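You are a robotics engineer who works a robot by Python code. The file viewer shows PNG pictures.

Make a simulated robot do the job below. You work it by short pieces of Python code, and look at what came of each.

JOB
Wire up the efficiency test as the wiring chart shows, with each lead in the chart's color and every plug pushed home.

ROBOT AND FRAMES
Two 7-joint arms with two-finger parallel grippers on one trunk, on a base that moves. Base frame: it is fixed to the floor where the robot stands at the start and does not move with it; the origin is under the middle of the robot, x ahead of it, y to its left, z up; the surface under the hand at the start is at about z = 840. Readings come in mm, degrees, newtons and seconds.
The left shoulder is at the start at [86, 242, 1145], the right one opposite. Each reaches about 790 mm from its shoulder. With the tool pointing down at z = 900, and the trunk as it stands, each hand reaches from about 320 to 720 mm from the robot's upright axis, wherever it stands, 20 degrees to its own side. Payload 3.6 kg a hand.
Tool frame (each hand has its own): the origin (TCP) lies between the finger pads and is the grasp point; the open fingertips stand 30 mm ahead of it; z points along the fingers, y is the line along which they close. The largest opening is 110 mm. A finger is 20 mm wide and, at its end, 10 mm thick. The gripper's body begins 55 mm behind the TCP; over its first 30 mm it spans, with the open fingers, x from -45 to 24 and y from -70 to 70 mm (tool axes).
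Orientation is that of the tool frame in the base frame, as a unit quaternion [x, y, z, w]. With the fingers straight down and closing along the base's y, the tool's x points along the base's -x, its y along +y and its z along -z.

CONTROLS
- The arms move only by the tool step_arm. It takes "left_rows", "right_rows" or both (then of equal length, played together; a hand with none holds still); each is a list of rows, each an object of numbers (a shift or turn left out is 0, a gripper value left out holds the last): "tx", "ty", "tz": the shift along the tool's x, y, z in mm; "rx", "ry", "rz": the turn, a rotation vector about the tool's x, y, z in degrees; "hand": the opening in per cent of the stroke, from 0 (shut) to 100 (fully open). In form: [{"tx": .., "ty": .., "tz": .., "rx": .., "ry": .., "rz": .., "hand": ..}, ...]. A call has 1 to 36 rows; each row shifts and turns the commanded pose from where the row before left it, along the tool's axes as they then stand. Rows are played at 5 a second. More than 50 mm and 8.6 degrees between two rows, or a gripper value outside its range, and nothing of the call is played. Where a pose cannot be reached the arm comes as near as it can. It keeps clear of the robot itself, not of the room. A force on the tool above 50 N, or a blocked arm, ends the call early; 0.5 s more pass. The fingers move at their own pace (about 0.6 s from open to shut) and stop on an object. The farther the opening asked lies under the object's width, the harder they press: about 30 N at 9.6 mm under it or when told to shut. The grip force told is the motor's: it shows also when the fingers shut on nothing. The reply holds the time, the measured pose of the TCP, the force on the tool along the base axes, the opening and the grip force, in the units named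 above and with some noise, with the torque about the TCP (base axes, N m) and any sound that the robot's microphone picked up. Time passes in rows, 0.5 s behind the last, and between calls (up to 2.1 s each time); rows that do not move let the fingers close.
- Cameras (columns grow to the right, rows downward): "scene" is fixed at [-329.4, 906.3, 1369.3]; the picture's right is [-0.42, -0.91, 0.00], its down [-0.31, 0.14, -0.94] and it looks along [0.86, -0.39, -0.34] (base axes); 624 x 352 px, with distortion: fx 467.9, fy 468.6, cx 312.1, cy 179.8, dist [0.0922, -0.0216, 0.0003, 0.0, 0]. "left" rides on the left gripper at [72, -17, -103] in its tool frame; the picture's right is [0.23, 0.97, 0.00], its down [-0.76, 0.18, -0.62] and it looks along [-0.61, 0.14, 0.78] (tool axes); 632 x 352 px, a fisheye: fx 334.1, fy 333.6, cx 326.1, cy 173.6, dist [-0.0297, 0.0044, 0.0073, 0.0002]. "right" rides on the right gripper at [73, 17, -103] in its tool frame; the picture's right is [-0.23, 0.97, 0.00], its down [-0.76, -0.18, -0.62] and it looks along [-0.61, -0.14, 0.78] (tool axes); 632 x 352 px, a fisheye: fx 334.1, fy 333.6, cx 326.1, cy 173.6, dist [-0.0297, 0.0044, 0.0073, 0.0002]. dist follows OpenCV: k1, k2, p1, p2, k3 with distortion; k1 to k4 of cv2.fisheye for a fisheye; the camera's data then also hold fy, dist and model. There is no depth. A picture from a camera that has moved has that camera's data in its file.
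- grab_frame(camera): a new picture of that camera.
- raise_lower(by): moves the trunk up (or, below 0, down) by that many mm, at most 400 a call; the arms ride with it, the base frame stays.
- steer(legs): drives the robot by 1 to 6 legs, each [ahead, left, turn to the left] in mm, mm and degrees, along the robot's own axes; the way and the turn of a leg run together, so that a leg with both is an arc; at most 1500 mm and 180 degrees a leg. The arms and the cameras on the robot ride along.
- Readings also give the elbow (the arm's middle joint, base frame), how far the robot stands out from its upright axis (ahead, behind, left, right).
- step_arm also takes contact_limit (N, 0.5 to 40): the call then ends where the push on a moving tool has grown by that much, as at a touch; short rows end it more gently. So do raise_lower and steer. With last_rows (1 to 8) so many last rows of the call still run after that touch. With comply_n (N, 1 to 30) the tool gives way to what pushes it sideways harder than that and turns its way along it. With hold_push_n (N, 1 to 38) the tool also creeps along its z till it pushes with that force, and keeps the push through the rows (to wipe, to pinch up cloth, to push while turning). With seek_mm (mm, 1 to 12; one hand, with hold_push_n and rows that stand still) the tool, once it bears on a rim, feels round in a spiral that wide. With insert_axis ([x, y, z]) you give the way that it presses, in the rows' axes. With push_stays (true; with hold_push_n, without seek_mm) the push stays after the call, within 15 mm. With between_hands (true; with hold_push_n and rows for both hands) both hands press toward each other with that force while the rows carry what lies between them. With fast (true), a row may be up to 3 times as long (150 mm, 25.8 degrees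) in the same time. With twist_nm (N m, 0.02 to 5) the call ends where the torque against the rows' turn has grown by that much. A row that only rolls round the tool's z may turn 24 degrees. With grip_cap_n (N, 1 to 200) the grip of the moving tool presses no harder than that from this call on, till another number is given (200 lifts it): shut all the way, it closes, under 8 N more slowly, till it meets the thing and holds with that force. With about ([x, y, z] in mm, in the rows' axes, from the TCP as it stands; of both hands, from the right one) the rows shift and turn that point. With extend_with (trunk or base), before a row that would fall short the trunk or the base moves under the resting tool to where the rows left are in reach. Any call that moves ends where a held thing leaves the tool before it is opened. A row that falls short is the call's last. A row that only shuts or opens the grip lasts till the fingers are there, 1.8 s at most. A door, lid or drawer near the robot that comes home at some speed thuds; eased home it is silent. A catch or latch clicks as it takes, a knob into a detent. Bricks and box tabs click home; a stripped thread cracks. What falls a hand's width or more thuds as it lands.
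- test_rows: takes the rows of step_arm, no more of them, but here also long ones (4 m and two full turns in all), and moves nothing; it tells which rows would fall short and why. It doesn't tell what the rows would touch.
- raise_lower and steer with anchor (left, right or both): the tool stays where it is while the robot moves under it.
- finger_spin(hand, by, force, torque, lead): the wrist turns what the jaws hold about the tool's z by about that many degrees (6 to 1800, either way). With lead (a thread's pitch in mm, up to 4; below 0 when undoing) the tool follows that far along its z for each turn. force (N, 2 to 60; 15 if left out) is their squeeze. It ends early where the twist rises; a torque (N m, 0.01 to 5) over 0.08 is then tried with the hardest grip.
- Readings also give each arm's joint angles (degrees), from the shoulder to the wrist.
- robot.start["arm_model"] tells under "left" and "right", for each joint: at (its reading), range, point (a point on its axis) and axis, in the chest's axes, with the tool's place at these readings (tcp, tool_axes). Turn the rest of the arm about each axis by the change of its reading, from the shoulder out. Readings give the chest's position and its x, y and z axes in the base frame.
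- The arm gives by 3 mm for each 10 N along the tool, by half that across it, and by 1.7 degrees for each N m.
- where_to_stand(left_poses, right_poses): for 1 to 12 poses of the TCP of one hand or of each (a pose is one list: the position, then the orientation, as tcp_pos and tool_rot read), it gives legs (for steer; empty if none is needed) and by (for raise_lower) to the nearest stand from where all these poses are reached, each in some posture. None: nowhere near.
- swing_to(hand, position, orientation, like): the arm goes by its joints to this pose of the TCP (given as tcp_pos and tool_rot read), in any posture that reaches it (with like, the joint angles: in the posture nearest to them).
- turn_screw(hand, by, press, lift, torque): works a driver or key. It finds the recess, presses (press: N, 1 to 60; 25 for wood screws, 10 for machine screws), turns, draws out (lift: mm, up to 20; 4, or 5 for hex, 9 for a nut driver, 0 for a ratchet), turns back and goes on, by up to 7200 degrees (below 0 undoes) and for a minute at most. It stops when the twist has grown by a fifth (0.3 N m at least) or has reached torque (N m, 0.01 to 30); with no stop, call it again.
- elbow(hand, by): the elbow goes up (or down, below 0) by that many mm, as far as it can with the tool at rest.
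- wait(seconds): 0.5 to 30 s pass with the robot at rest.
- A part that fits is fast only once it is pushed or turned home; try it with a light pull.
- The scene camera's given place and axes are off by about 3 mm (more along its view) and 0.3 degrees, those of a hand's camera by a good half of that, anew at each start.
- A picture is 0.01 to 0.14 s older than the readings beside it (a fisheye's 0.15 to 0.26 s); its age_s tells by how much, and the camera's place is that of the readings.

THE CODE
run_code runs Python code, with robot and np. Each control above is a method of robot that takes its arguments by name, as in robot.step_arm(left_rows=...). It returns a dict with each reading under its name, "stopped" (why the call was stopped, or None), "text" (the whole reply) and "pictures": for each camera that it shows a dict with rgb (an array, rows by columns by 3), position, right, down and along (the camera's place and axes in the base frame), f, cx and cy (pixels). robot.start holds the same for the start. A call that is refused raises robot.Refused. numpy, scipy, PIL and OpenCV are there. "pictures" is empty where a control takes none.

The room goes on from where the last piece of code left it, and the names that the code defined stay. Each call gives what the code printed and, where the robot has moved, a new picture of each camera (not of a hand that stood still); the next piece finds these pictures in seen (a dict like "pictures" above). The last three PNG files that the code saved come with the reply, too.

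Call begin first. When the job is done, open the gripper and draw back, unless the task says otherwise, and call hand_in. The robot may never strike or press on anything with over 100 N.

Request:
begin()

```text
The code runs in /workdir/runs/start0.
time_s: 0.0
left_tcp_pos: [494.3, 307.9, 1168.3]
left_tool_rot: [0.0, 1.0, 0.0, 0.0]
left_contact_force: [-0.3, -0.2, 0.5]
left_moment: [-0.01, 0.0, -0.01]
left_finger_gap: 110.3
left_gripper_force: 0.0
left_joint angles: [134.2, 50.9, -98.4, 90.3, 163.5, -137.2, 93.2]
left_elbow: [270.6, 463.0, 1261.2]
right_tcp_pos: [463.9, -92.5, 1237.4]
right_tool_rot: [0.0, 1.0, 0.001, -0.001]
right_contact_force: [-0.3, -0.7, 0.5]
right_moment: [-0.03, 0.03, 0.02]
right_finger_gap: 110.2
right_gripper_force: 0.1
right_joint angles: [145.1, 20.3, -101.8, 80.7, -94.6, 126.6, -164.8]
right_elbow: [305.5, -321.8, 1354.0]
trunk travel left (down, up): [-262.0, 501.0]
robot x, y, heading: [0.9, -0.6, -0.0]
stands out: [545.0, 270.0, 535.0, 394.0]
chest position: [66.2, 0.5, 1148.6]
chest axes: [[0.9829, 0.0, -0.1843], [0.0, 1.0, -0.0001], [0.1843, 0.0001, 0.9829]]
at 0 s; pictures: scene, right, left
```

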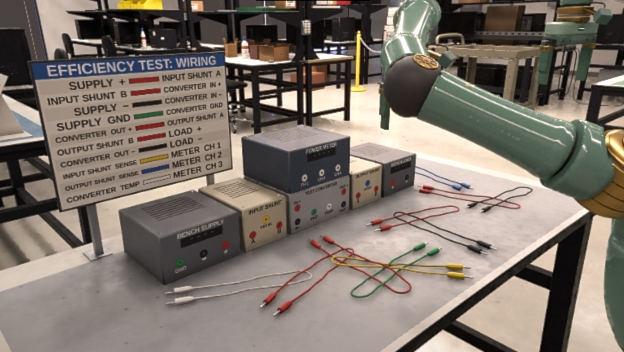

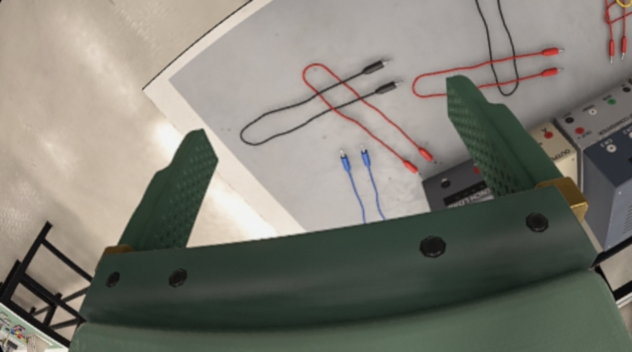

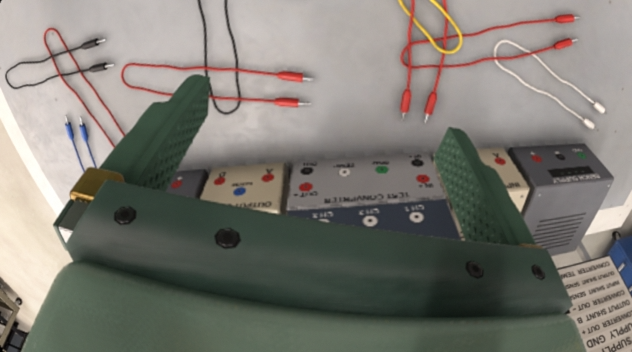

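```python
from PIL import Image
import cv2
print(robot.start.keys())
P=robot.start['pictures']
for k,v in P.items():
    print(k,{a:b for a,b in v.items() if a!='rgb'})
im=P['scene']['rgb']
def up(im,box,s,name):
    x0,y0,x1,y1=box
    c=cv2.resize(np.ascontiguousarray(im[y0:y1,x0:x1]),None,fx=s,fy=s,interpolation=cv2.INTER_CUBIC)
    Image.fromarray(c).save(name)
up(im,(20,45,250,220),5,'a.png')
up(im,(110,110,430,300),4,'b.png')
up(im,(150,150,560,330),3.5,'c.png')
print(robot.start['arm_model'])
```

```text
dict_keys(['stopped', 'text', 'time_s', 'left_tcp_pos', 'left_tool_rot', 'left_contact_force', 'left_moment', 'left_finger_gap', 'left_gripper_force', 'left_joint angles', 'left_elbow', 'right_tcp_pos', 'right_tool_rot', 'right_contact_force', 'right_moment', 'right_finger_gap', 'right_gripper_force', 'right_joint angles', 'right_elbow', 'trunk travel left (down, up)', 'robot x, y, heading', 'stands out', 'chest position', 'chest axes', 'pictures', 'arm_model'])
scene {'position': array([-329.4,  906.3, 1369.3]), 'right': array([-0.4157, -0.9095,  0.    ]), 'down': array([-0.3065,  0.1401, -0.9415]), 'along': array([ 0.8563, -0.3914, -0.337 ]), 'f': 467.9, 'cx': 312.1, 'cy': 179.8, 'fy': 468.6, 'dist': array([ 0.0922, -0.0216,  0.0003,  0.    ,  0.    ]), 'model': 'radial', 'age_s': 0.029}
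right {'position': array([ 392.9,  -76.3, 1339.4]), 'right': array([ 2.270e-01,  9.738e-01, -4.000e-04]), 'down': array([ 0.763 , -0.1777,  0.6215]), 'along': array([ 0.6053, -0.1414, -0.7834]), 'f': 334.1, 'cx': 326.1, 'cy': 173.6, 'fy': 333.6, 'dist': array([-0.0297,  0.0044,  0.0073,  0.0002]), 'model': 'fisheye', 'age_s': 0.2}
left {'position': array([ 422.9,  290.4, 1270.9]), 'right': array([-0.2269,  0.9739, -0.001 ]), 'down': array([0.7619, 0.1783, 0.6227]), 'along': array([ 0.6067,  0.1406, -0.7825]), 'f': 334.1, 'cx': 326.1, 'cy': 173.6, 'fy': 333.6, 'dist': array([-0.0297,  0.0044,  0.0073,  0.0002]), 'model': 'fisheye', 'age_s': 0.204}
{'left': {'at': [134.15, 50.88, -98.44, 90.29, 163.48, -137.22, 93.16], 'range': [[-66.0, 170.0], [-23.0, 147.0], [-147.0, 147.0], [2.0, 144.0], [-164.0, 164.0], [-164.0, 164.0], [-172.0, 172.0]], 'point': [[19.3, 173.6, 0.2], [19.3, 241.6, 0.2], [61.6, 314.2, 41.4], [179.5, 465.4, 150.0], [252.7, 430.1, 202.2], [380.0, 307.1, 285.9], [390.2, 307.1, 231.9]], 'axis': [[0.0, -1.0, -0.0001], [-0.697, -0.0001, 0.7171], [-0.4524, -0.7758, -0.4399], [0.6078, 0.0927, -0.7887], [-0.6503, 0.6281, -0.4273], [-0.9421, 0.047, 0.3321], [-0.1844, -0.0001, 0.9829]], 'slides': [False, False, False, False, False, False, False], 'tcp': [415.1, 307.1, 99.2], 'tool_axes': [[-0.9829, -0.0008, -0.1844], [-0.0008, 1.0, -0.0001], [0.1844, 0.0001, -0.9829]]}, 'right': {'at': [145.08, 20.33, -101.83, 80.7, -94.57, 126.63, -164.81], 'range': [[-66.0, 170.0], [-23.0, 147.0], [-147.0, 147.0], [2.0, 144.0], [-164.0, 164.0], [-164.0, 164.0], [-172.0, 172.0]], 'point': [[19.3, -173.8, 0.2], [19.3, -241.8, 0.1], [69.5, -274.4, 72.1], [197.2, -323.5, 244.8], [251.9, -259.5, 292.4], [339.0, -93.1, 348.0], [349.1, -93.1, 293.9]], 'axis': [[0.0, -1.0, -0.0001], [0.8202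, 0.0001, -0.572], [0.5364, -0.3475, 0.7691], [-0.7621, 0.1921, 0.6183], [0.4445, 0.8496, 0.2839], [-0.1314, 0.8357, -0.5332], [0.1838, 0.0002, -0.983]], 'slides': [False, False, False, False, False, False, False], 'tcp': [373.9, -93.1, 161.2], 'tool_axes': [[-0.983, -0.0004, -0.1838], [-0.0004, 1.0, 0.0001], [0.1838, 0.0002, -0.983]]}}
at 0 s; pictures: a.png, b.png, c.png
```

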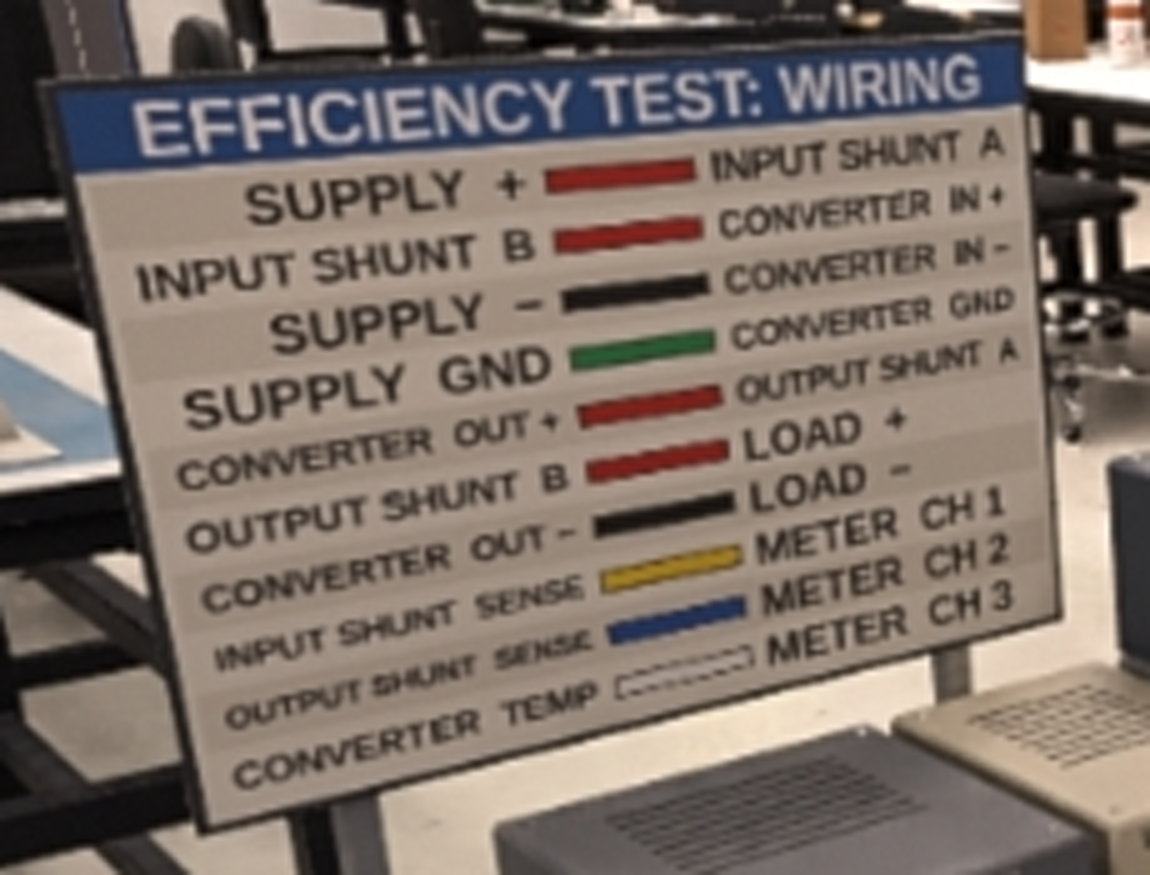

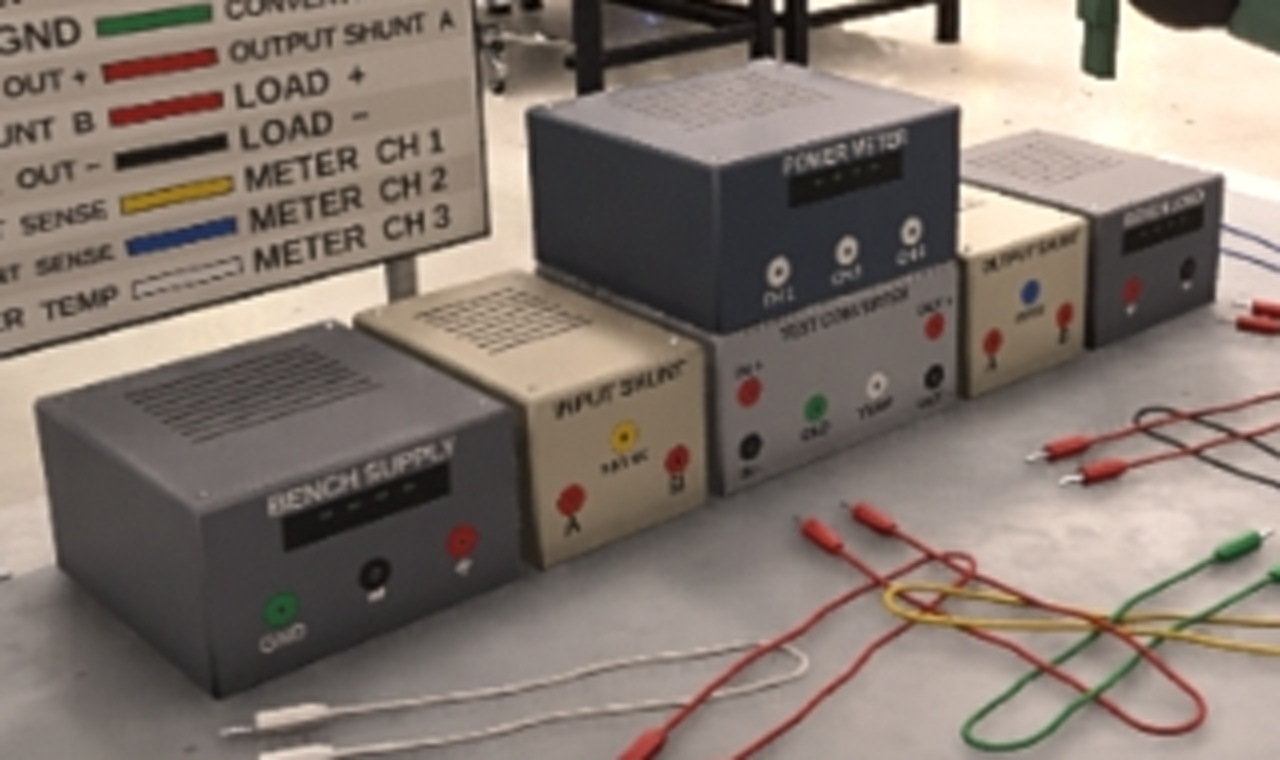

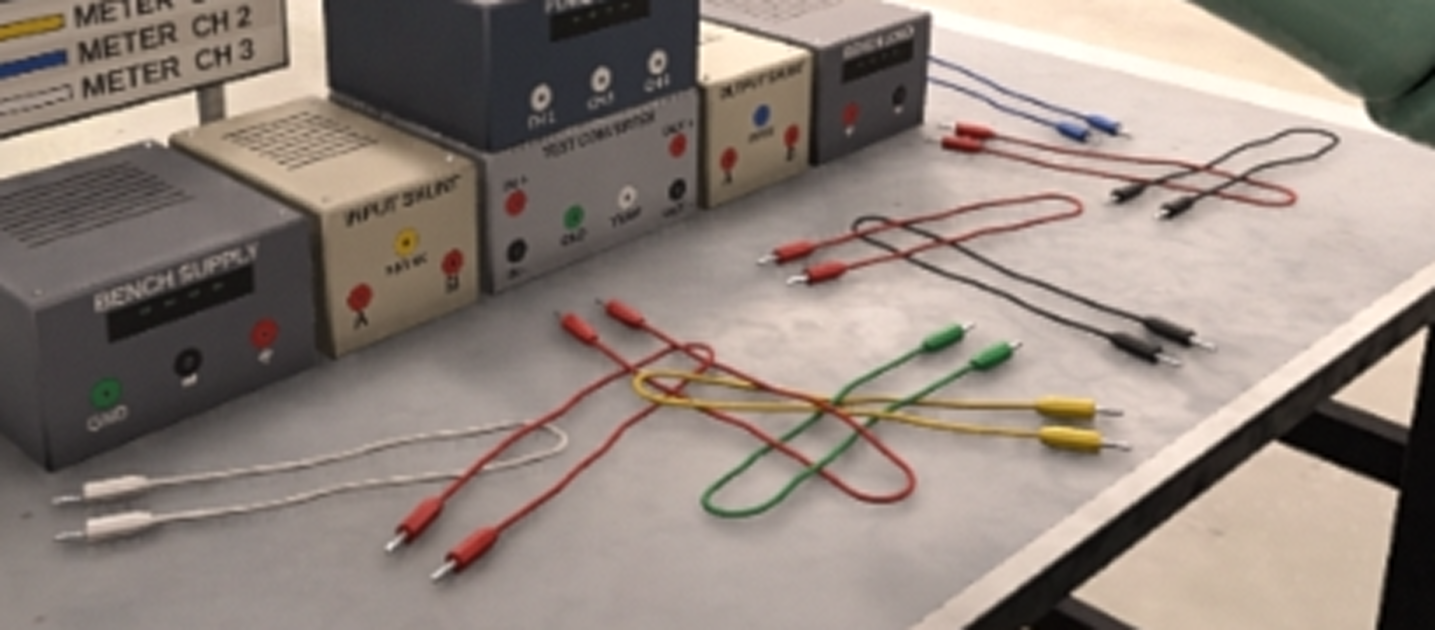

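```python
from scipy.spatial.transform import Rotation as Rot
from scipy.optimize import least_squares
np.set_printoptions(precision=1,suppress=True,linewidth=160)
def camR(c): 
    R=np.array([c['right'],c['down'],c['along']],float).T
    U,_,Vt=np.linalg.svd(R); return U@Vt
def Kmat(c): return np.array([[c['f'],0,c['cx']],[0,c['fy'],c['cy']],[0,0,1.]])
def ray(c,uv):
    p=np.array(uv,float).reshape(-1,1,2)
    if c['model']=='fisheye':
        x=(p[:,0,0]-c['cx'])/c['f']; y=(p[:,0,1]-c['cy'])/c['fy']
        td=np.hypot(x,y); th=td.copy(); k=c['dist']
        for i in range(12):
            t2=th*th
            f=th*(1+k[0]*t2+k[1]*t2**2+k[2]*t2**3+k[3]*t2**4)-td
            df=1+3*k[0]*t2+5*k[1]*t2**2+7*k[2]*t2**3+9*k[3]*t2**4
            th-=f/df
        s=np.sin(th)/np.maximum(td,1e-9)
        d=np.stack([x*s,y*s,np.cos(th)],1)
    else:
        n=cv2.undistortPoints(p,Kmat(c),np.array(c['dist'],float)).reshape(-1,2)
        d=np.c_[n,np.ones(len(n))]
    d=d@camR(c).T; d/=np.linalg.norm(d,axis=1)[:,None]
    return d if np.ndim(uv)>1 else d[0]
def proj(c,X):
    X0=np.array(X,float); Xc=(X0.reshape(-1,3)-c['position'])@camR(c)
    k=c['dist']
    if c['model']=='fisheye':
        r=np.hypot(Xc[:,0],Xc[:,1]); th=np.arctan2(r,Xc[:,2]); t2=th*th
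        td=th*(1+k[0]*t2+k[1]*t2**2+k[2]*t2**3+k[3]*t2**4); s=td/np.maximum(r,1e-9)
        u=np.stack([c['f']*Xc[:,0]*s+c['cx'],c['fy']*Xc[:,1]*s+c['cy']],1)
    else:
        u=cv2.projectPoints(Xc,np.zeros(3),np.zeros(3),Kmat(c),np.array(k,float))[0].reshape(-1,2)
    return u if X0.ndim>1 else u[0]
def onz(c,uv,z=840):
    d=ray(c,uv); t=(z-c['position'][2])/d[...,2]
    return c['position']+d*np.asarray(t)[...,None]
def onplane(c,uv,p0,n):
    d=ray(c,uv); t=np.dot(np.array(p0)-c['position'],n)/(d@np.array(n,float))
    return c['position']+d*np.asarray(t)[...,None]
def tri(obs):
    A=np.zeros((3,3));b=np.zeros(3)
    for c,uv in obs:
        d=ray(c,uv); M=np.eye(3)-np.outer(d,d); A+=M; b+=M@c['position']
    X=np.linalg.solve(A,b)
    return X,[np.round(proj(c,X)-np.array(uv),1) for c,uv in obs]
S=P['scene']
for n,uv in dict(sup_bl=(164,284),sup_br=(241,252),sh_bl=(245,252),sh_br=(287,235),cv_bl=(291,233),cv_br=(349,209),osh_bl=(352,209),osh_br=(381,198),ld_bl=(383,197),ld_br=(414,185)).items():
    print(n,onz(S,uv))
for n,uv in dict(w1=(183,289),w2=(184,300),rA1=(269,299),rA2=(284,307),rB1=(315,244),rB2=(328,239),g1=(419,246),g2=(434,251),y1=(454,266),y2=(456,275),k1=(474,249),k2=(484,244),rC1=(376,222),rC2=(386,228),rD1=(424,191),rD2=(428,187),k3=(472,205),k4=(486,209),b1=(456,187),b2=(465,185)).items():
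    print(n,onz(S,uv,846))
print('table',onz(S,(415,352)),onz(S,(590,210)),onz(S,(0,285)))
up(P['left']['rgb'],(0,0,632,352),2.5,'a.png')
up(P['right']['rgb'],(0,0,632,352),2.5,'b.png')
```

```text
sup_bl [565.3 831.8 840. ]
sup_br [629.5 650.9 840. ]
sh_bl [625.6 642.5 840. ]
sh_br [666.6 520.7 840. ]
cv_bl [672.9 507.2 840. ]
cv_br [746.9 298.4 840. ]
osh_bl [743.4 290.6 840. ]
osh_br [780.7 169.9 840. ]
ld_bl [785.2 160.  840. ]
ld_br [832.8  11.8 840. ]
w1 [520.1 801.4 846. ]
w2 [480.8 806.3 846. ]
rA1 [414.2 658.  846. ]
rA2 [377.9 641.1 846. ]
rB1 [582.7 481.8 846. ]
rB2 [593.2 441.8 846. ]
g1 [472.5 261.4 846. ]
g2 [438.5 244.8 846. ]
y1 [366.5 248.7 846. ]
y2 [335.6 269.9 846. ]
k1 [409.3 154.  846. ]
k2 [419.3 114.8 846. ]
rC1 [629.1 282.3 846. ]
rC2 [587.3 278.4 846. ]
rD1 [762.9  26.1 846. ]
rD2 [786.4  -7.1 846. ]
k3 [616.2 -28.6 846. ]
k4 [578.1 -43.3 846. ]
b1 [750.3 -86.7 846. ]
b2 [ 752.9 -124.7  846. ]
table [182.7 486.3 840. ] [ 468.9 -307.3  840. ] [ 705.9 1125.   840. ]
at 0 s; pictures: a.png, b.png
```

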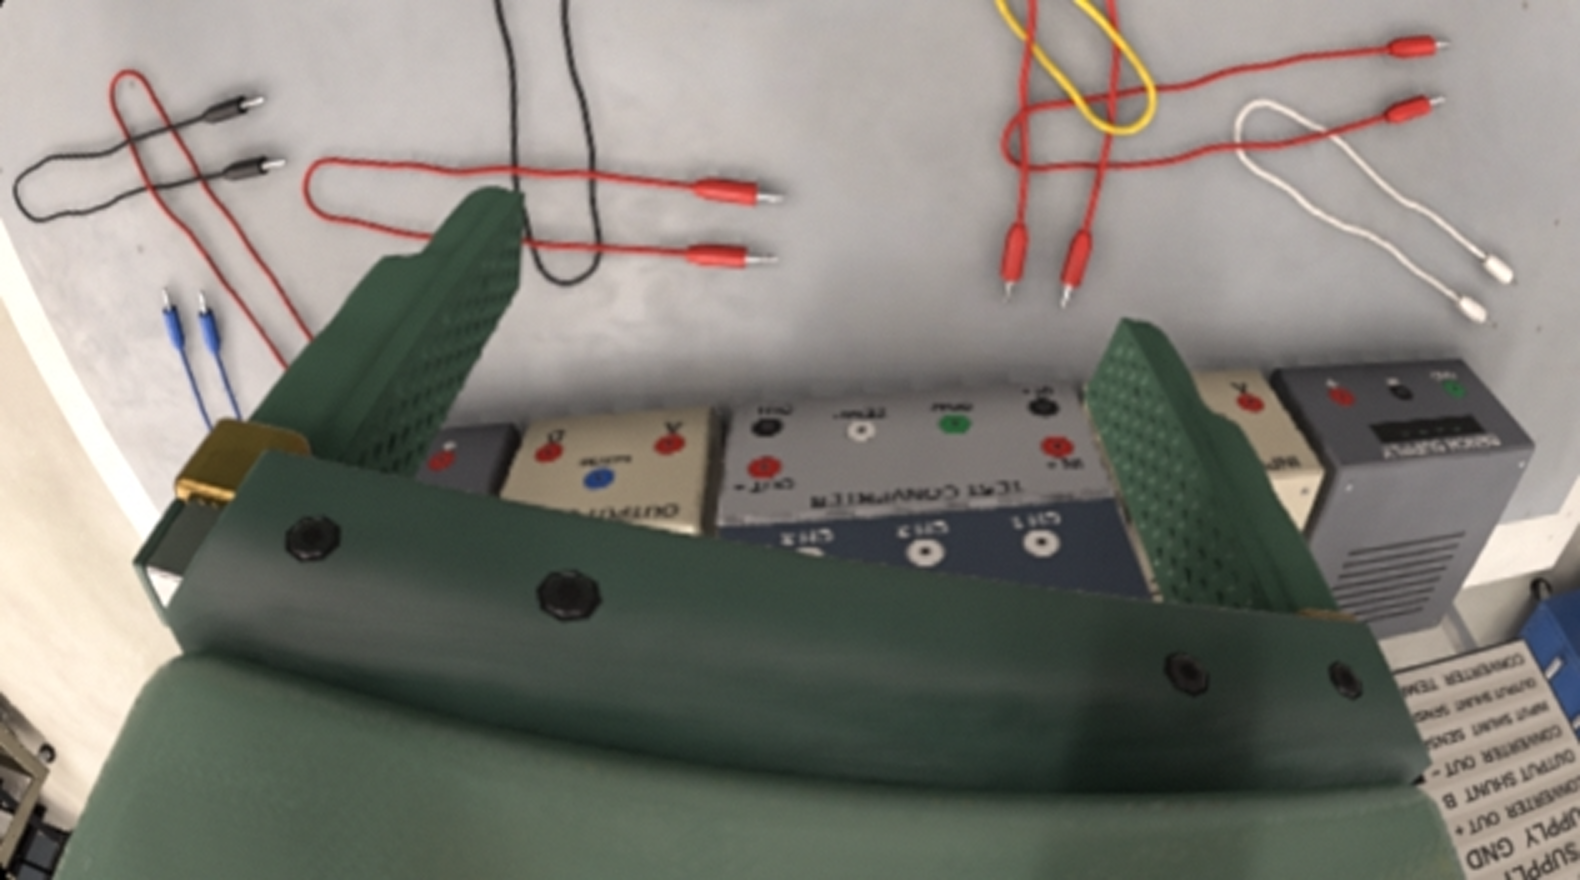

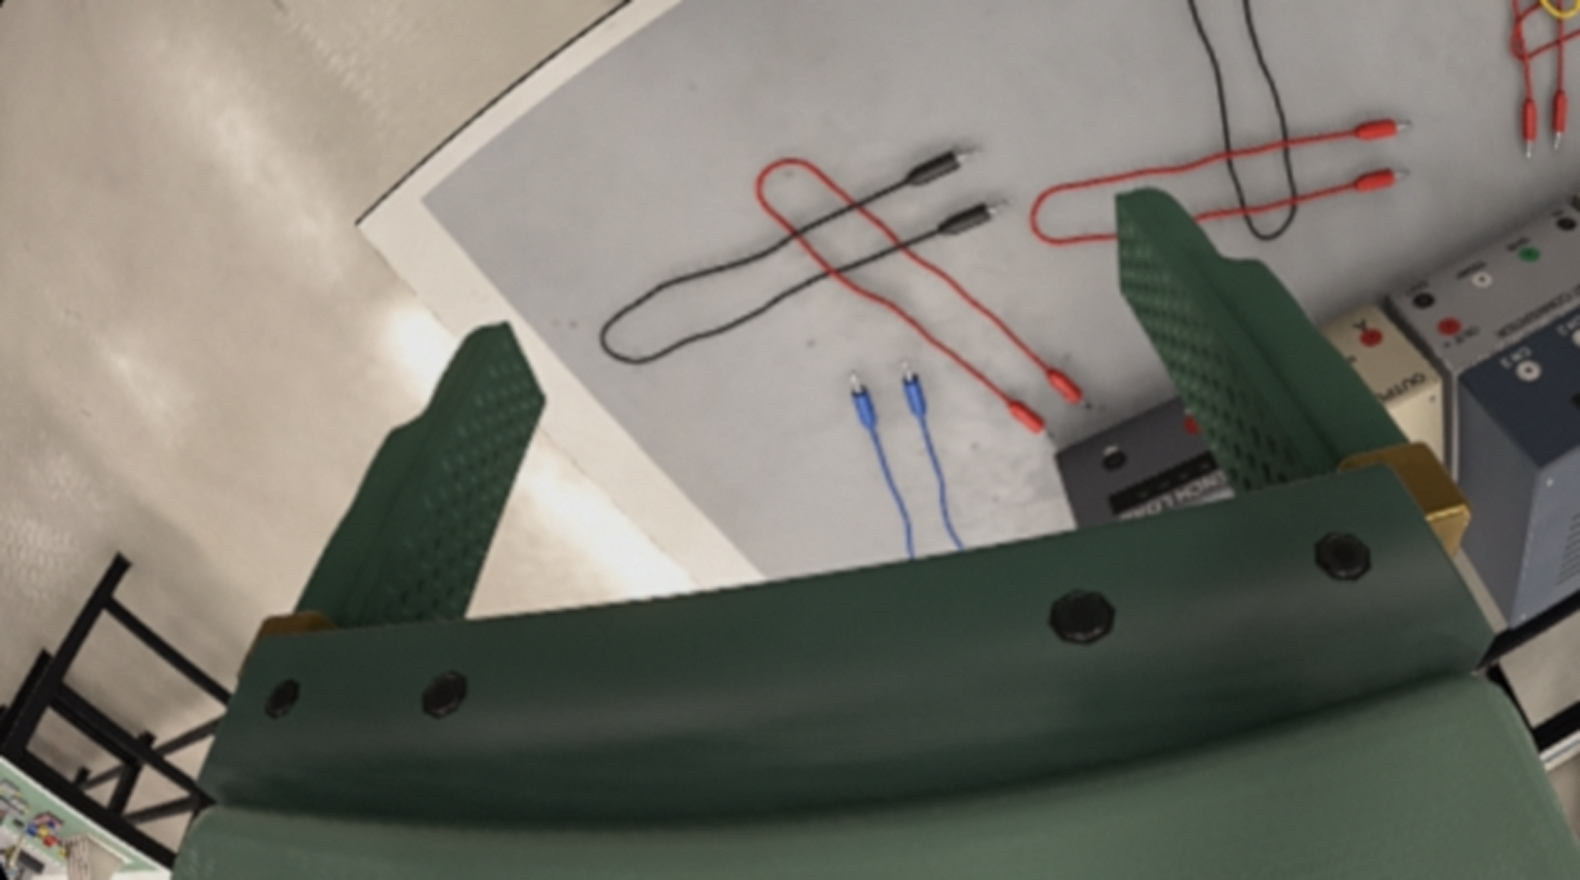

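```python
Lc=P['left']; Rc=P['right']
def sb(x,y): return (110+(x+0.5)/4-0.5,110+(y+0.5)/4-0.5)
def s25(x,y): return ((x+0.5)/2.5-0.5,(y+0.5)/2.5-0.5)
obs={'S_GND':((281,609),(1454,387)),'S_-':((374,573),(1400,391)),'S_+':((462,541),(1341,396)),'I_A':((571,499),(1250,402)),
'C_IN+':((749,391),(1056,446)),'C_IN-':((750,446),(1043,407)),'C_GND':((815,408),(955,424)),'C_TEMP':((876,385),(860,429)),'C_OUT+':((934,326),(764,467)),'C_OUT-':((933,377),(766,427)),
'M1':((778,271),(1041,542)),'M3':((846,251),(925,551)),'O_A':((992,342),(669,444)),'O_S':((1030,292),(598,478)),'O_B':((1064,314),(548,452)),'L_+':((1131,290),(441,460))}
J0={}
for k,(a,b) in obs.items():
    X,e=tri([(S,sb(*a)),(Lc,s25(*b))]); J0[k]=X; print(k,X,e)
A=np.array(list(J0.values()))
m=A[:,:2].mean(0); _,_,Vt=np.linalg.svd(A[:,:2]-m); nrm=Vt[1]*np.sign(Vt[1][0]); print(m,nrm*1000,np.degrees(np.arctan2(nrm[1],nrm[0])))
TH=np.arctan2(nrm[1],nrm[0])
RT=Rot.from_euler('z',TH).as_matrix()
def T2B(p): return np.array(p,float)@RT.T
def B2T(p): return np.array(p,float)@RT
for k in J0: print(k,B2T(J0[k]))
from PIL import ImageDraw
def ortho(c,z=843,ur=(300,850),vr=(-400,750),s=1.3,grid=50,name=None):
    # picture: up = +u (away), left = +v
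    H=int((ur[1]-ur[0])*s); W=int((vr[1]-vr[0])*s)
    uu=ur[1]-(np.arange(H))/s; vv=vr[1]-(np.arange(W))/s
    U,V=np.meshgrid(uu,vv,indexing='ij')
    X=T2B(np.stack([U.ravel(),V.ravel(),np.full(U.size,z)],1))
    p=proj(c,X).astype(np.float32).reshape(H,W,2)
    im=cv2.remap(c['rgb'],p[...,0],p[...,1],cv2.INTER_CUBIC)
    I=Image.fromarray(im); d=ImageDraw.Draw(I)
    if grid:
        for u in np.arange(np.ceil(ur[0]/grid)*grid,ur[1]+1,grid):
            y=(ur[1]-u)*s; d.text((2,y-5),str(int(u)),fill=(0,255,255))
            for v in np.arange(np.ceil(vr[0]/grid)*grid,vr[1]+1,grid):
                x=(vr[1]-v)*s; d.line([(x-3,y),(x+3,y)],fill=(0,200,255)); d.line([(x,y-3),(x,y+3)],fill=(0,200,255))
        for v in np.arange(np.ceil(vr[0]/grid)*grid,vr[1]+1,grid):
            d.text(((vr[1]-v)*s-8,2),str(int(v)),fill=(0,255,255))
    if name: I.save(name)
    return I
ortho(S,name='a.png',ur=(280,1000),vr=(-480,750),s=1.2); ortho(Lc,name='b.png');ortho(Rc,name='c.png',ur=(280,1000),vr=(-480,750),s=1.2)
```

```text
S_GND [575.3 796.9 880. ] [array([-0.8, -1.1]), array([-0.6, -1.4])]
S_- [593.3 745.2 879.7] [array([-0.7, -0.9]), array([-0.6, -1.3])]
S_+ [610.5 693.2 879.7] [array([-0.9, -1.1]), array([-0.8, -1.8])]
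I_A [633.4 622.4 880.3] [array([-0.8, -1. ]), array([-0.7, -1.7])]
C_IN+ [678.  490.3 907.8] [array([-0.8, -0.8]), array([-0.8, -1.8])]
C_IN- [677.8 490.4 870.1] [array([-0.9, -0.8]), array([-0.9, -1.8])]
C_GND [695.7 437.  879.8] [array([-1. , -0.9]), array([-1. , -2.1])]
C_TEMP [713.3 383.2 879.4] [array([-0.8, -0.7]), array([-0.9, -1.7])]
C_OUT+ [731.7 330.  907. ] [array([-0.9, -0.7]), array([-1. , -1.9])]
C_OUT- [732.8 329.4 868.5] [array([-0.9, -0.7]), array([-1. , -1.8])]
M1 [684.7 466.8 982.7] [array([-0.8, -1. ]), array([-0.9, -2.2])]
M3 [703.9 410.5 981.9] [array([-0.8, -0.9]), array([-0.9, -2.2])]
O_A [750.9 272.7 878.9] [array([-1. , -0.7]), array([-1.1, -2. ])]
O_S [763.9 234.6 906.6] [array([-0.9, -0.6]), array([-1.1, -1.9])]
O_B [776.1 196.8 879.1] [array([-0.9, -0.5]), array([-1. , -1.5])]
L_+ [803.5 120.  877.2] [array([-0.9, -0.4]), array([-1.1, -1.5])]
[695.3 438.7] [948.1 318.1] 18.54807444838249
S_GND [798.9 572.6 880. ]
S_- [799.5 517.8 879.7]
S_+ [799.2 463.  879.7]
I_A [798.5 388.6 880.3]
C_IN+ [798.7 249.1 907.8]
C_IN- [798.5 249.3 870.1]
C_GND [798.6 192.9 879.8]
C_TEMP [798.2 136.4 879.4]
C_OUT+ [798.7  80.1 907. ]
C_OUT- [799.5  79.2 868.5]
M1 [797.7 224.8 982.7]
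M3 [798.  165.3 981.9]
O_A [798.7  19.6 878.9]
O_S [798.8 -20.6 906.6]
O_B [798.4 -60.4 879.1]
L_+ [ 799.9 -141.8  877.2]
at 0 s; pictures: a.png, b.png, c.png
```

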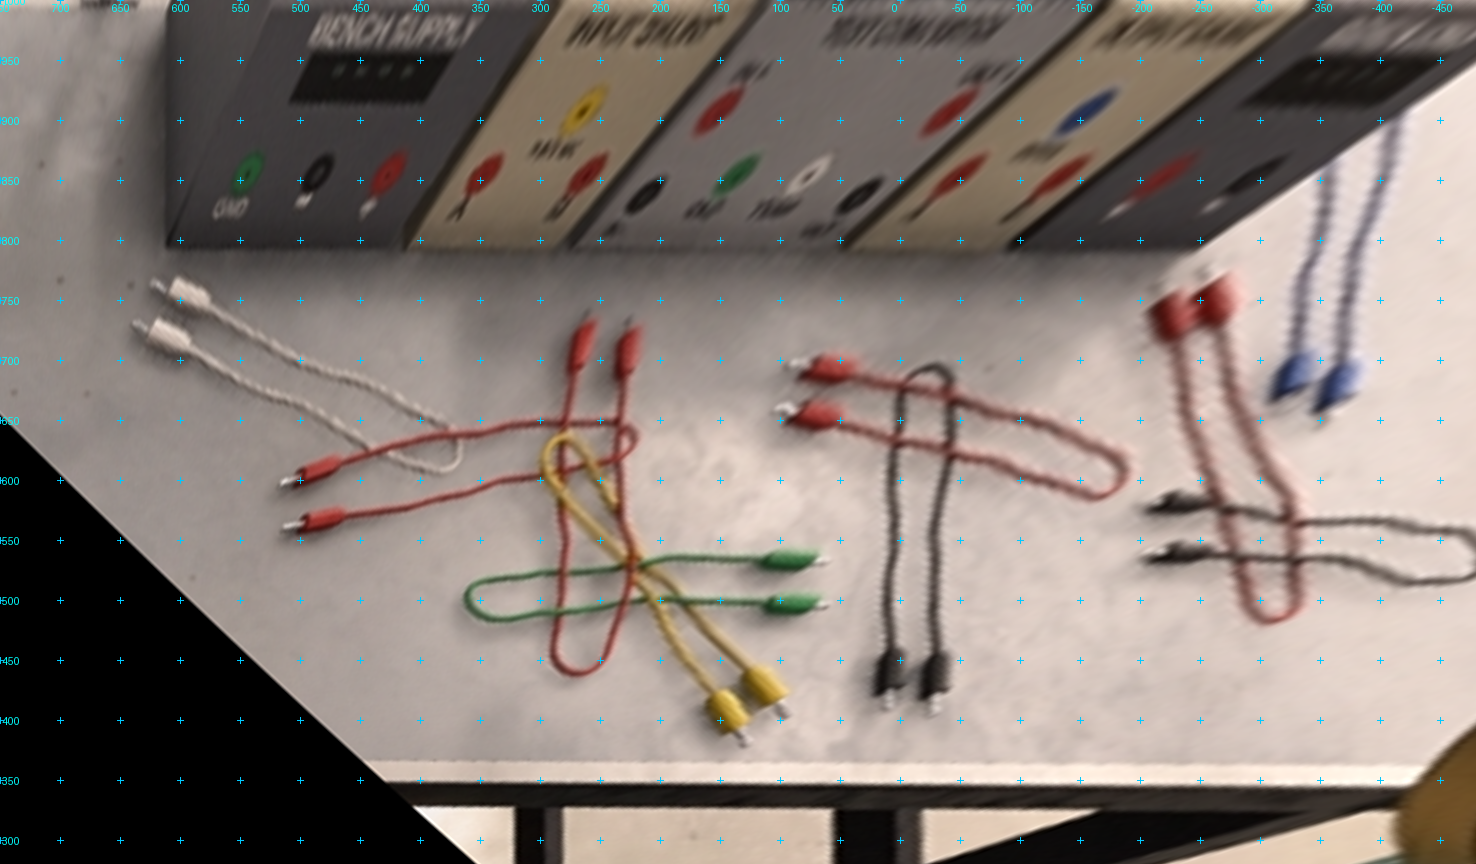

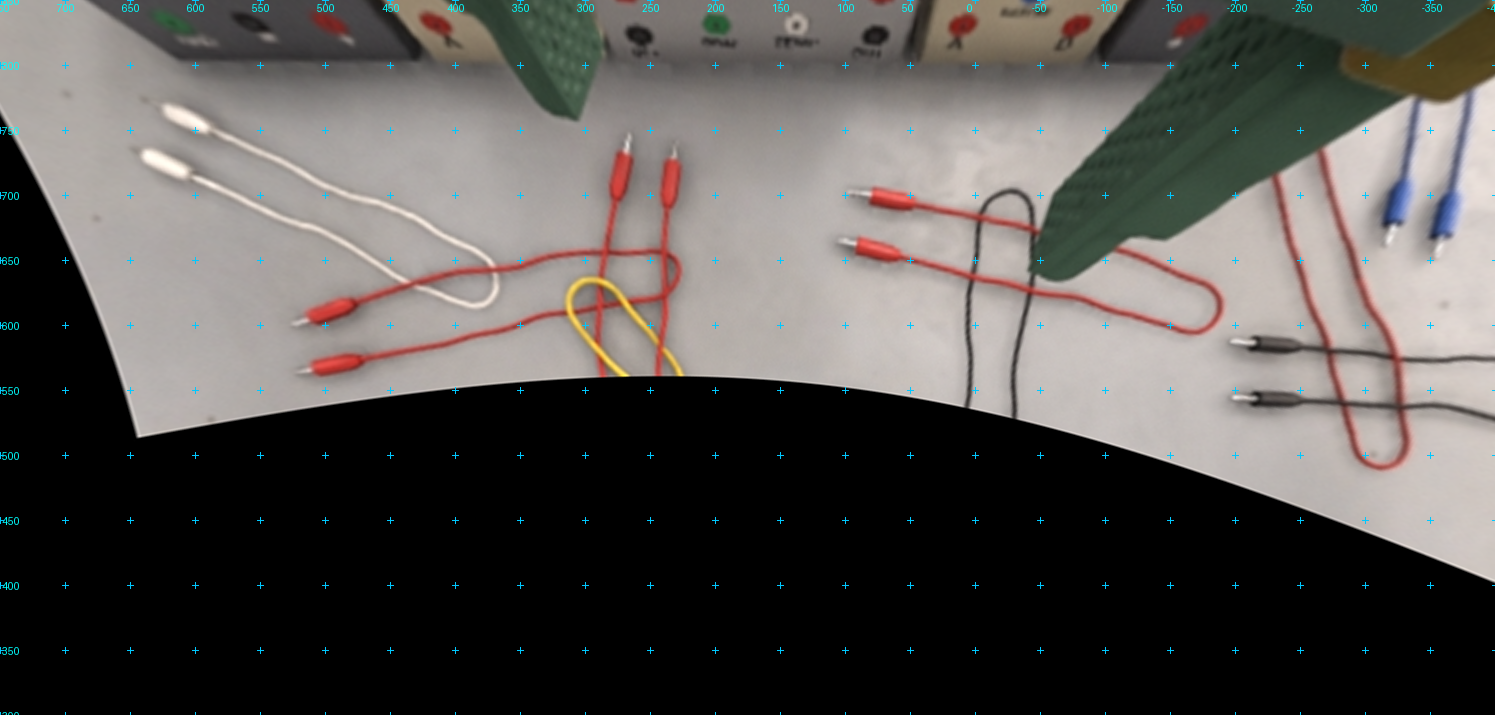

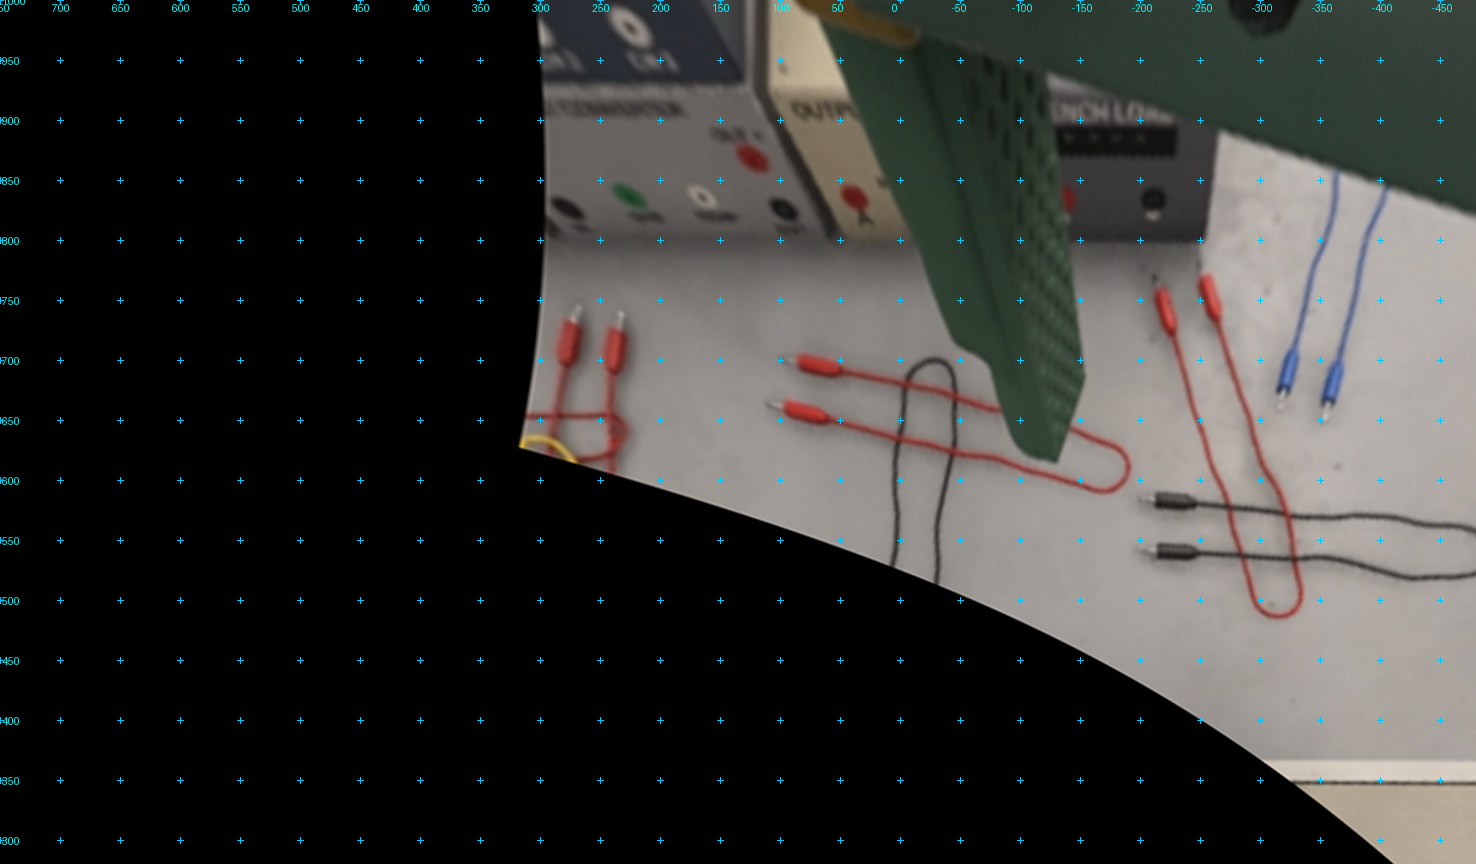

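```python
ST={'r':robot.start}
def upd(r):
    if 'left_tcp_pos' in r:
        ST['r']=r
    return r
def pose(h):
    r=ST['r']; return np.array(r[h+'_tcp_pos'],float), Rot.from_quat(r[h+'_tool_rot']).as_matrix()
def toolR(yaw=0,tilt=0):
    # yaw: direction the plug pin points (table frame, deg; 0 = into the panel); tilt: lean of fingers toward that direction
    t=np.radians(tilt)
    z=np.array([np.sin(t),0,-np.cos(t)]); y=np.array([0,1.,0]); x=np.cross(y,z)
    return RT@Rot.from_euler('z',yaw,degrees=True).as_matrix()@np.stack([x,y,z],1)
def mkrows(p0,R0,p1,R1,step=40,ang=7,nmin=1):
    rv=Rot.from_matrix(R0.T@R1).as_rotvec()
    n=int(max(nmin,np.ceil(np.linalg.norm(p1-p0)/step),np.ceil(np.degrees(np.linalg.norm(rv))/ang)))
    rows=[];R=R0
    for i in range(n):
        d=R.T@(p1-p0)/n; w=np.degrees(rv)/n
        rows.append(dict(tx=float(d[0]),ty=float(d[1]),tz=float(d[2]),rx=float(w[0]),ry=float(w[1]),rz=float(w[2])))
        R=R@Rot.from_rotvec(rv/n).as_matrix()
    return rows
def info(h):
    r=ST['r'];p,R=pose(h); Rt=RT.T@R
    yaw=np.degrees(np.arctan2(-Rt[0,1],Rt[1,1])); f=np.array([np.cos(np.radians(yaw)),np.sin(np.radians(yaw)),0])
    tilt=np.degrees(np.arctan2(Rt[:,2]@f,-Rt[2,2]))
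    print(h,'tcp',B2T(p),'yaw %.1f tilt %.1f roll %.1f'%(yaw,tilt,np.degrees(np.arcsin(Rt[2,1]))),'F',B2T(r[h+'_contact_force']),'gap',r[h+'_finger_gap'],'gf',r[h+'_gripper_force'],'q',np.round(r[h+'_joint angles']).astype(int),'el',np.round(B2T(r[h+'_elbow'])).astype(int))
def body():
    r=ST['r']; x,y,hd=r['robot x, y, heading']
    print('base',B2T([x,y,0])[:2],'hd',round(hd-np.degrees(TH),1),'chest',B2T(r['chest position']),'bow %.1f'%np.degrees(np.arcsin(-r['chest axes'][0][2])),'travel',r['trunk travel left (down, up)'],'out',r['stands out'],'t',r['time_s'])
r=upd(robot.steer(legs=[[0,0,float(np.degrees(TH))]]))
print(r['text']); info('left');info('right');body()
```

```text
time_s: 1.5
left_tcp_pos: [369.5, 448.0, 1169.2]
left_tool_rot: [-0.162, 0.987, 0.0, 0.0]
left_contact_force: [0.0, -0.7, 0.1]
left_moment: [-0.02, 0.0, -0.01]
left_finger_gap: 110.3
left_gripper_force: 0.0
left_joint angles: [134.1, 50.9, -98.4, 90.3, 163.5, -137.2, 93.1]
left_elbow: [107.1, 529.4, 1263.4]
right_tcp_pos: [469.8, 60.9, 1237.4]
right_tool_rot: [-0.162, 0.987, 0.0, 0.0]
right_contact_force: [0.5, -0.3, -0.2]
right_moment: [-0.01, 0.01, 0.02]
right_finger_gap: 110.2
right_gripper_force: 0.0
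right_joint angles: [145.1, 20.3, -101.9, 80.7, -94.6, 126.7, -164.9]
right_elbow: [392.1, -208.3, 1353.0]
trunk travel left (down, up): [-262.0, 501.0]
robot x, y, heading: [0.3, 1.9, 18.6]
stands out: [546.0, 298.0, 535.0, 395.0]
chest position: [62.9, 21.3, 1148.8]
chest axes: [[0.9312, 0.3143, -0.1845], [-0.3197, 0.9475, 0.0004], [0.1749, 0.0586, 0.9828]]
left tcp [ 492.8  307.2 1169.2] yaw 0.1 tilt 0.0 roll 0.0 F [-0.2 -0.7  0.1] gap 110.3 gf 0.0 q [ 134   51  -98   90  164 -137   93] el [ 270  468 1263]
right tcp [ 464.8  -91.7 1237.4] yaw 0.1 tilt 0.0 roll 0.0 F [ 0.4 -0.4 -0.2] gap 110.2 gf 0.0 q [ 145   20 -102   81  -95  127 -165] el [ 305 -322 1353]
base [0.9 1.7] hd 0.1 chest [  66.4    0.2 1148.8] bow 10.6 travel [-262.0, 501.0] out [546.0, 298.0, 535.0, 395.0] t 1.5
at 2 s; pictures: scene, right, left
```

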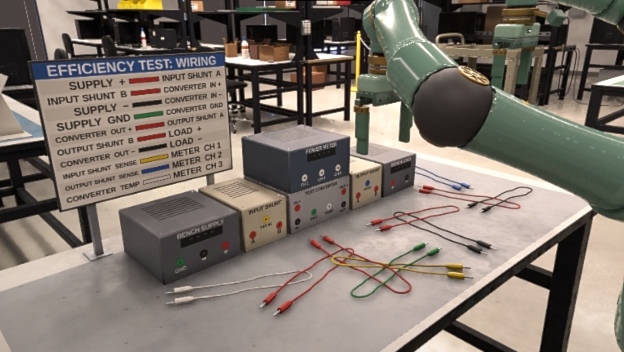

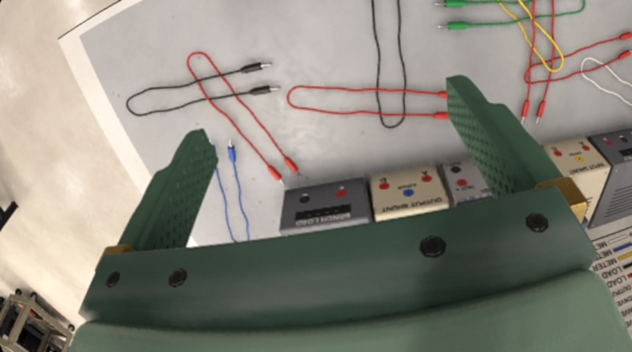

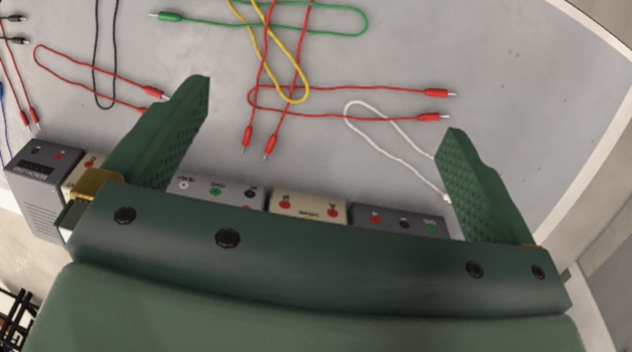

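```python
AM=robot.start['arm_model']
def rod(a,t):
    K=np.array([[0,-a[2],a[1]],[a[2],0,-a[0]],[-a[1],a[0],0]]); return np.eye(3)+np.sin(t)*K+(1-np.cos(t))*K@K
MD={}
for h in ('left','right'):
    m=AM[h]; ax=np.array(m['axis']); ax/=np.linalg.norm(ax,axis=1)[:,None]
    MD[h]=dict(at=np.array(m['at']),rng=np.array(m['range']),pt=np.array(m['point']),ax=ax,tcp=np.array(m['tcp']),R=np.array(m['tool_axes']).T)
def chest():
    r=ST['r']; return np.array(r['chest position']),np.array(r['chest axes']).T
def fk(h,q,ch=None,jac=False):
    m=MD[h]; c,C=ch if ch is not None else chest()
    R=C.copy(); t=c.copy(); pts=[];axs=[]
    for i in range(7):
        pts.append(R@m['pt'][i]+t); axs.append(R@m['ax'][i])
        Ri=rod(m['ax'][i],np.radians(q[i]-m['at'][i])); t=t+R@(m['pt'][i]-Ri@m['pt'][i]); R=R@Ri
    p=R@m['tcp']+t; Rr=R@m['R']
    if jac:
        J=np.array([np.r_[np.cross(a,p-o),a*200] for a,o in zip(axs,pts)]).T
        return p,Rr,J,np.array(pts)
    return p,Rr,np.array(pts)
def ik(h,p,R,q0,ch=None,it=60,marg=3):
    q=np.array(q0,float); rng=MD[h]['rng']
    for i in range(it):
        pp,RR,J,pts=fk(h,q,ch,True)
        e=np.r_[p-pp,Rot.from_matrix(R@RR.T).as_rotvec()*200]
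        n=np.linalg.norm(e)
        if n<0.3: break
        if n>80: e*=80/n
        Jm=J.copy()
        for k in range(2):
            dq=np.degrees(Jm.T@np.linalg.solve(Jm@Jm.T+100*np.eye(6),e))
            bad=((q+dq<rng[:,0]+marg)&(dq<0))|((q+dq>rng[:,1]-marg)&(dq>0))
            if not bad.any(): break
            Jm[:,bad]=0
        q=np.clip(q+dq,rng[:,0]+marg,rng[:,1]-marg)
    return q,n
for h in ('left','right'):
    p,R,pts=fk(h,ST['r'][h+'_joint angles']); print(h,p-pose(h)[0],np.degrees(Rot.from_matrix(R@pose(h)[1].T).as_rotvec()),pts[3])
def plist(pT,R): return [float(x) for x in T2B(pT)]+[float(x) for x in Rot.from_matrix(R).as_quat()]
for v,z in ((573,880),(249,870),(225,983)):
    print(v,robot.where_to_stand(left_poses=[plist([768,v,z+19],toolR(0,30))])['text'])
print(robot.where_to_stand(left_poses=[plist([768,v,z+19],toolR(0,30)) for v,z in ((573,880),(249,870),(225,983))]))
print(robot.where_to_stand(left_poses=[plist([768,v,z+19],toolR(0,30)) for v,z in ((573,880),(249,870),(225,983))],right_poses=[plist([768,v,z+19],toolR(0,30)) for v,z in ((-205,880),(80,870),(105,983))]))
```

```text
left [-0.9  0.4  0.4] [-0.  0. -0.] [ 107.5  527.6 1263.1]
right [-0.8 -1.   0.6] [-0.1  0.1  0.1] [ 392.7 -208.8 1353. ]
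573 legs: [[150.0, 150.0, 0.0]]
by: 0.0
249 legs: [[75.0, 0.0, 0.0]]
by: -100.0
225 legs: [[150.0, 0.0, 0.0]]
by: 0.0
{'stopped': None, 'text': 'legs: [[150.0, 150.0, 0.0]]\nby: 0.0', 'legs': [[150.0, 150.0, 0.0]], 'by': 0.0, 'pictures': {}}
{'stopped': None, 'text': 'legs: [[150.0, 150.0, 0.0]]\nby: 0.0', 'legs': [[150.0, 150.0, 0.0]], 'by': 0.0, 'pictures': {}}
at 2 s; pictures: scene
```

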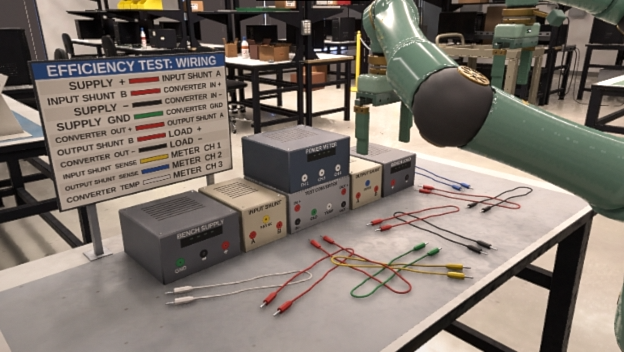

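```python
def simrows(h,p1,R1,q=None,p0=None,R0=None,ch=None):
    if p0 is None: p0,R0=pose(h)
    q=np.array(ST['r'][h+'_joint angles']) if q is None else q
    rv=Rot.from_matrix(R0.T@R1).as_rotvec(); n=int(max(1,np.linalg.norm(p1-p0)/25,np.degrees(np.linalg.norm(rv))/6)); worst=0
    for i in range(1,n+1):
        q,e=ik(h,p0+(p1-p0)*i/n,R0@Rot.from_rotvec(rv*i/n).as_matrix(),q,ch); worst=max(worst,e)
    return q,worst
def move(h,pT,R=None,step=40,ang=7,hand=None,test=True,settle=0,quiet=False,**kw):
    p0,R0=pose(h); R=R0 if R is None else R
    rows=mkrows(p0,R0,T2B(pT),R,step,ang)
    if hand is not None: rows[0]['hand']=float(hand)
    rows+= [dict(tx=0.)]*settle
    for i in range(0,len(rows),36):
        r=upd(robot.step_arm(**{h+'_rows':rows[i:i+36]},**kw))
        if r['stopped']:
            print('STOPPED',r['stopped']); break
    p,Rr=pose(h); e=np.linalg.norm(p-T2B(pT)); ea=np.degrees(np.linalg.norm(Rot.from_matrix(R@Rr.T).as_rotvec()))
    if e>3 or ea>1.5: print('OFF by %.1f mm %.1f deg'%(e,ea), r['text'][:400] if not r['stopped'] else '')
    if not quiet: info(h)
    return r
def tst(h,pT,R):
    p0,R0=pose(h); rows=mkrows(p0,R0,T2B(pT),R)
    print(robot.test_rows(**{h+'_rows':rows[:36]})['text'], '| model',*simrows(h,T2B(pT),R))
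tst('right',[350,-350,1150],toolR(90,0))
tst('left',[470,250,1020],toolR(0,-12))
```

```text
right hand would fall short: row 2, 3, 4, 5, 6, 7, 8, 9, 10, 11, 12, 13 (row 2: joint 7 at its end (1 is at the shoulder); short by 12.0 mm and 4.0 degrees; another posture of the arm reaches the last pose; with extend_with the robot looks for a place from which the rows are in reach) | model [ 167.    50.6 -140.   141.  -123.2   84.  -167.6] 306.7239918379276
every row is in reach | model [ 116.6   48.3 -100.7  100.5  150.7 -119.6   92.3] 0.12584716721057668
at 2 s; pictures: scene
```

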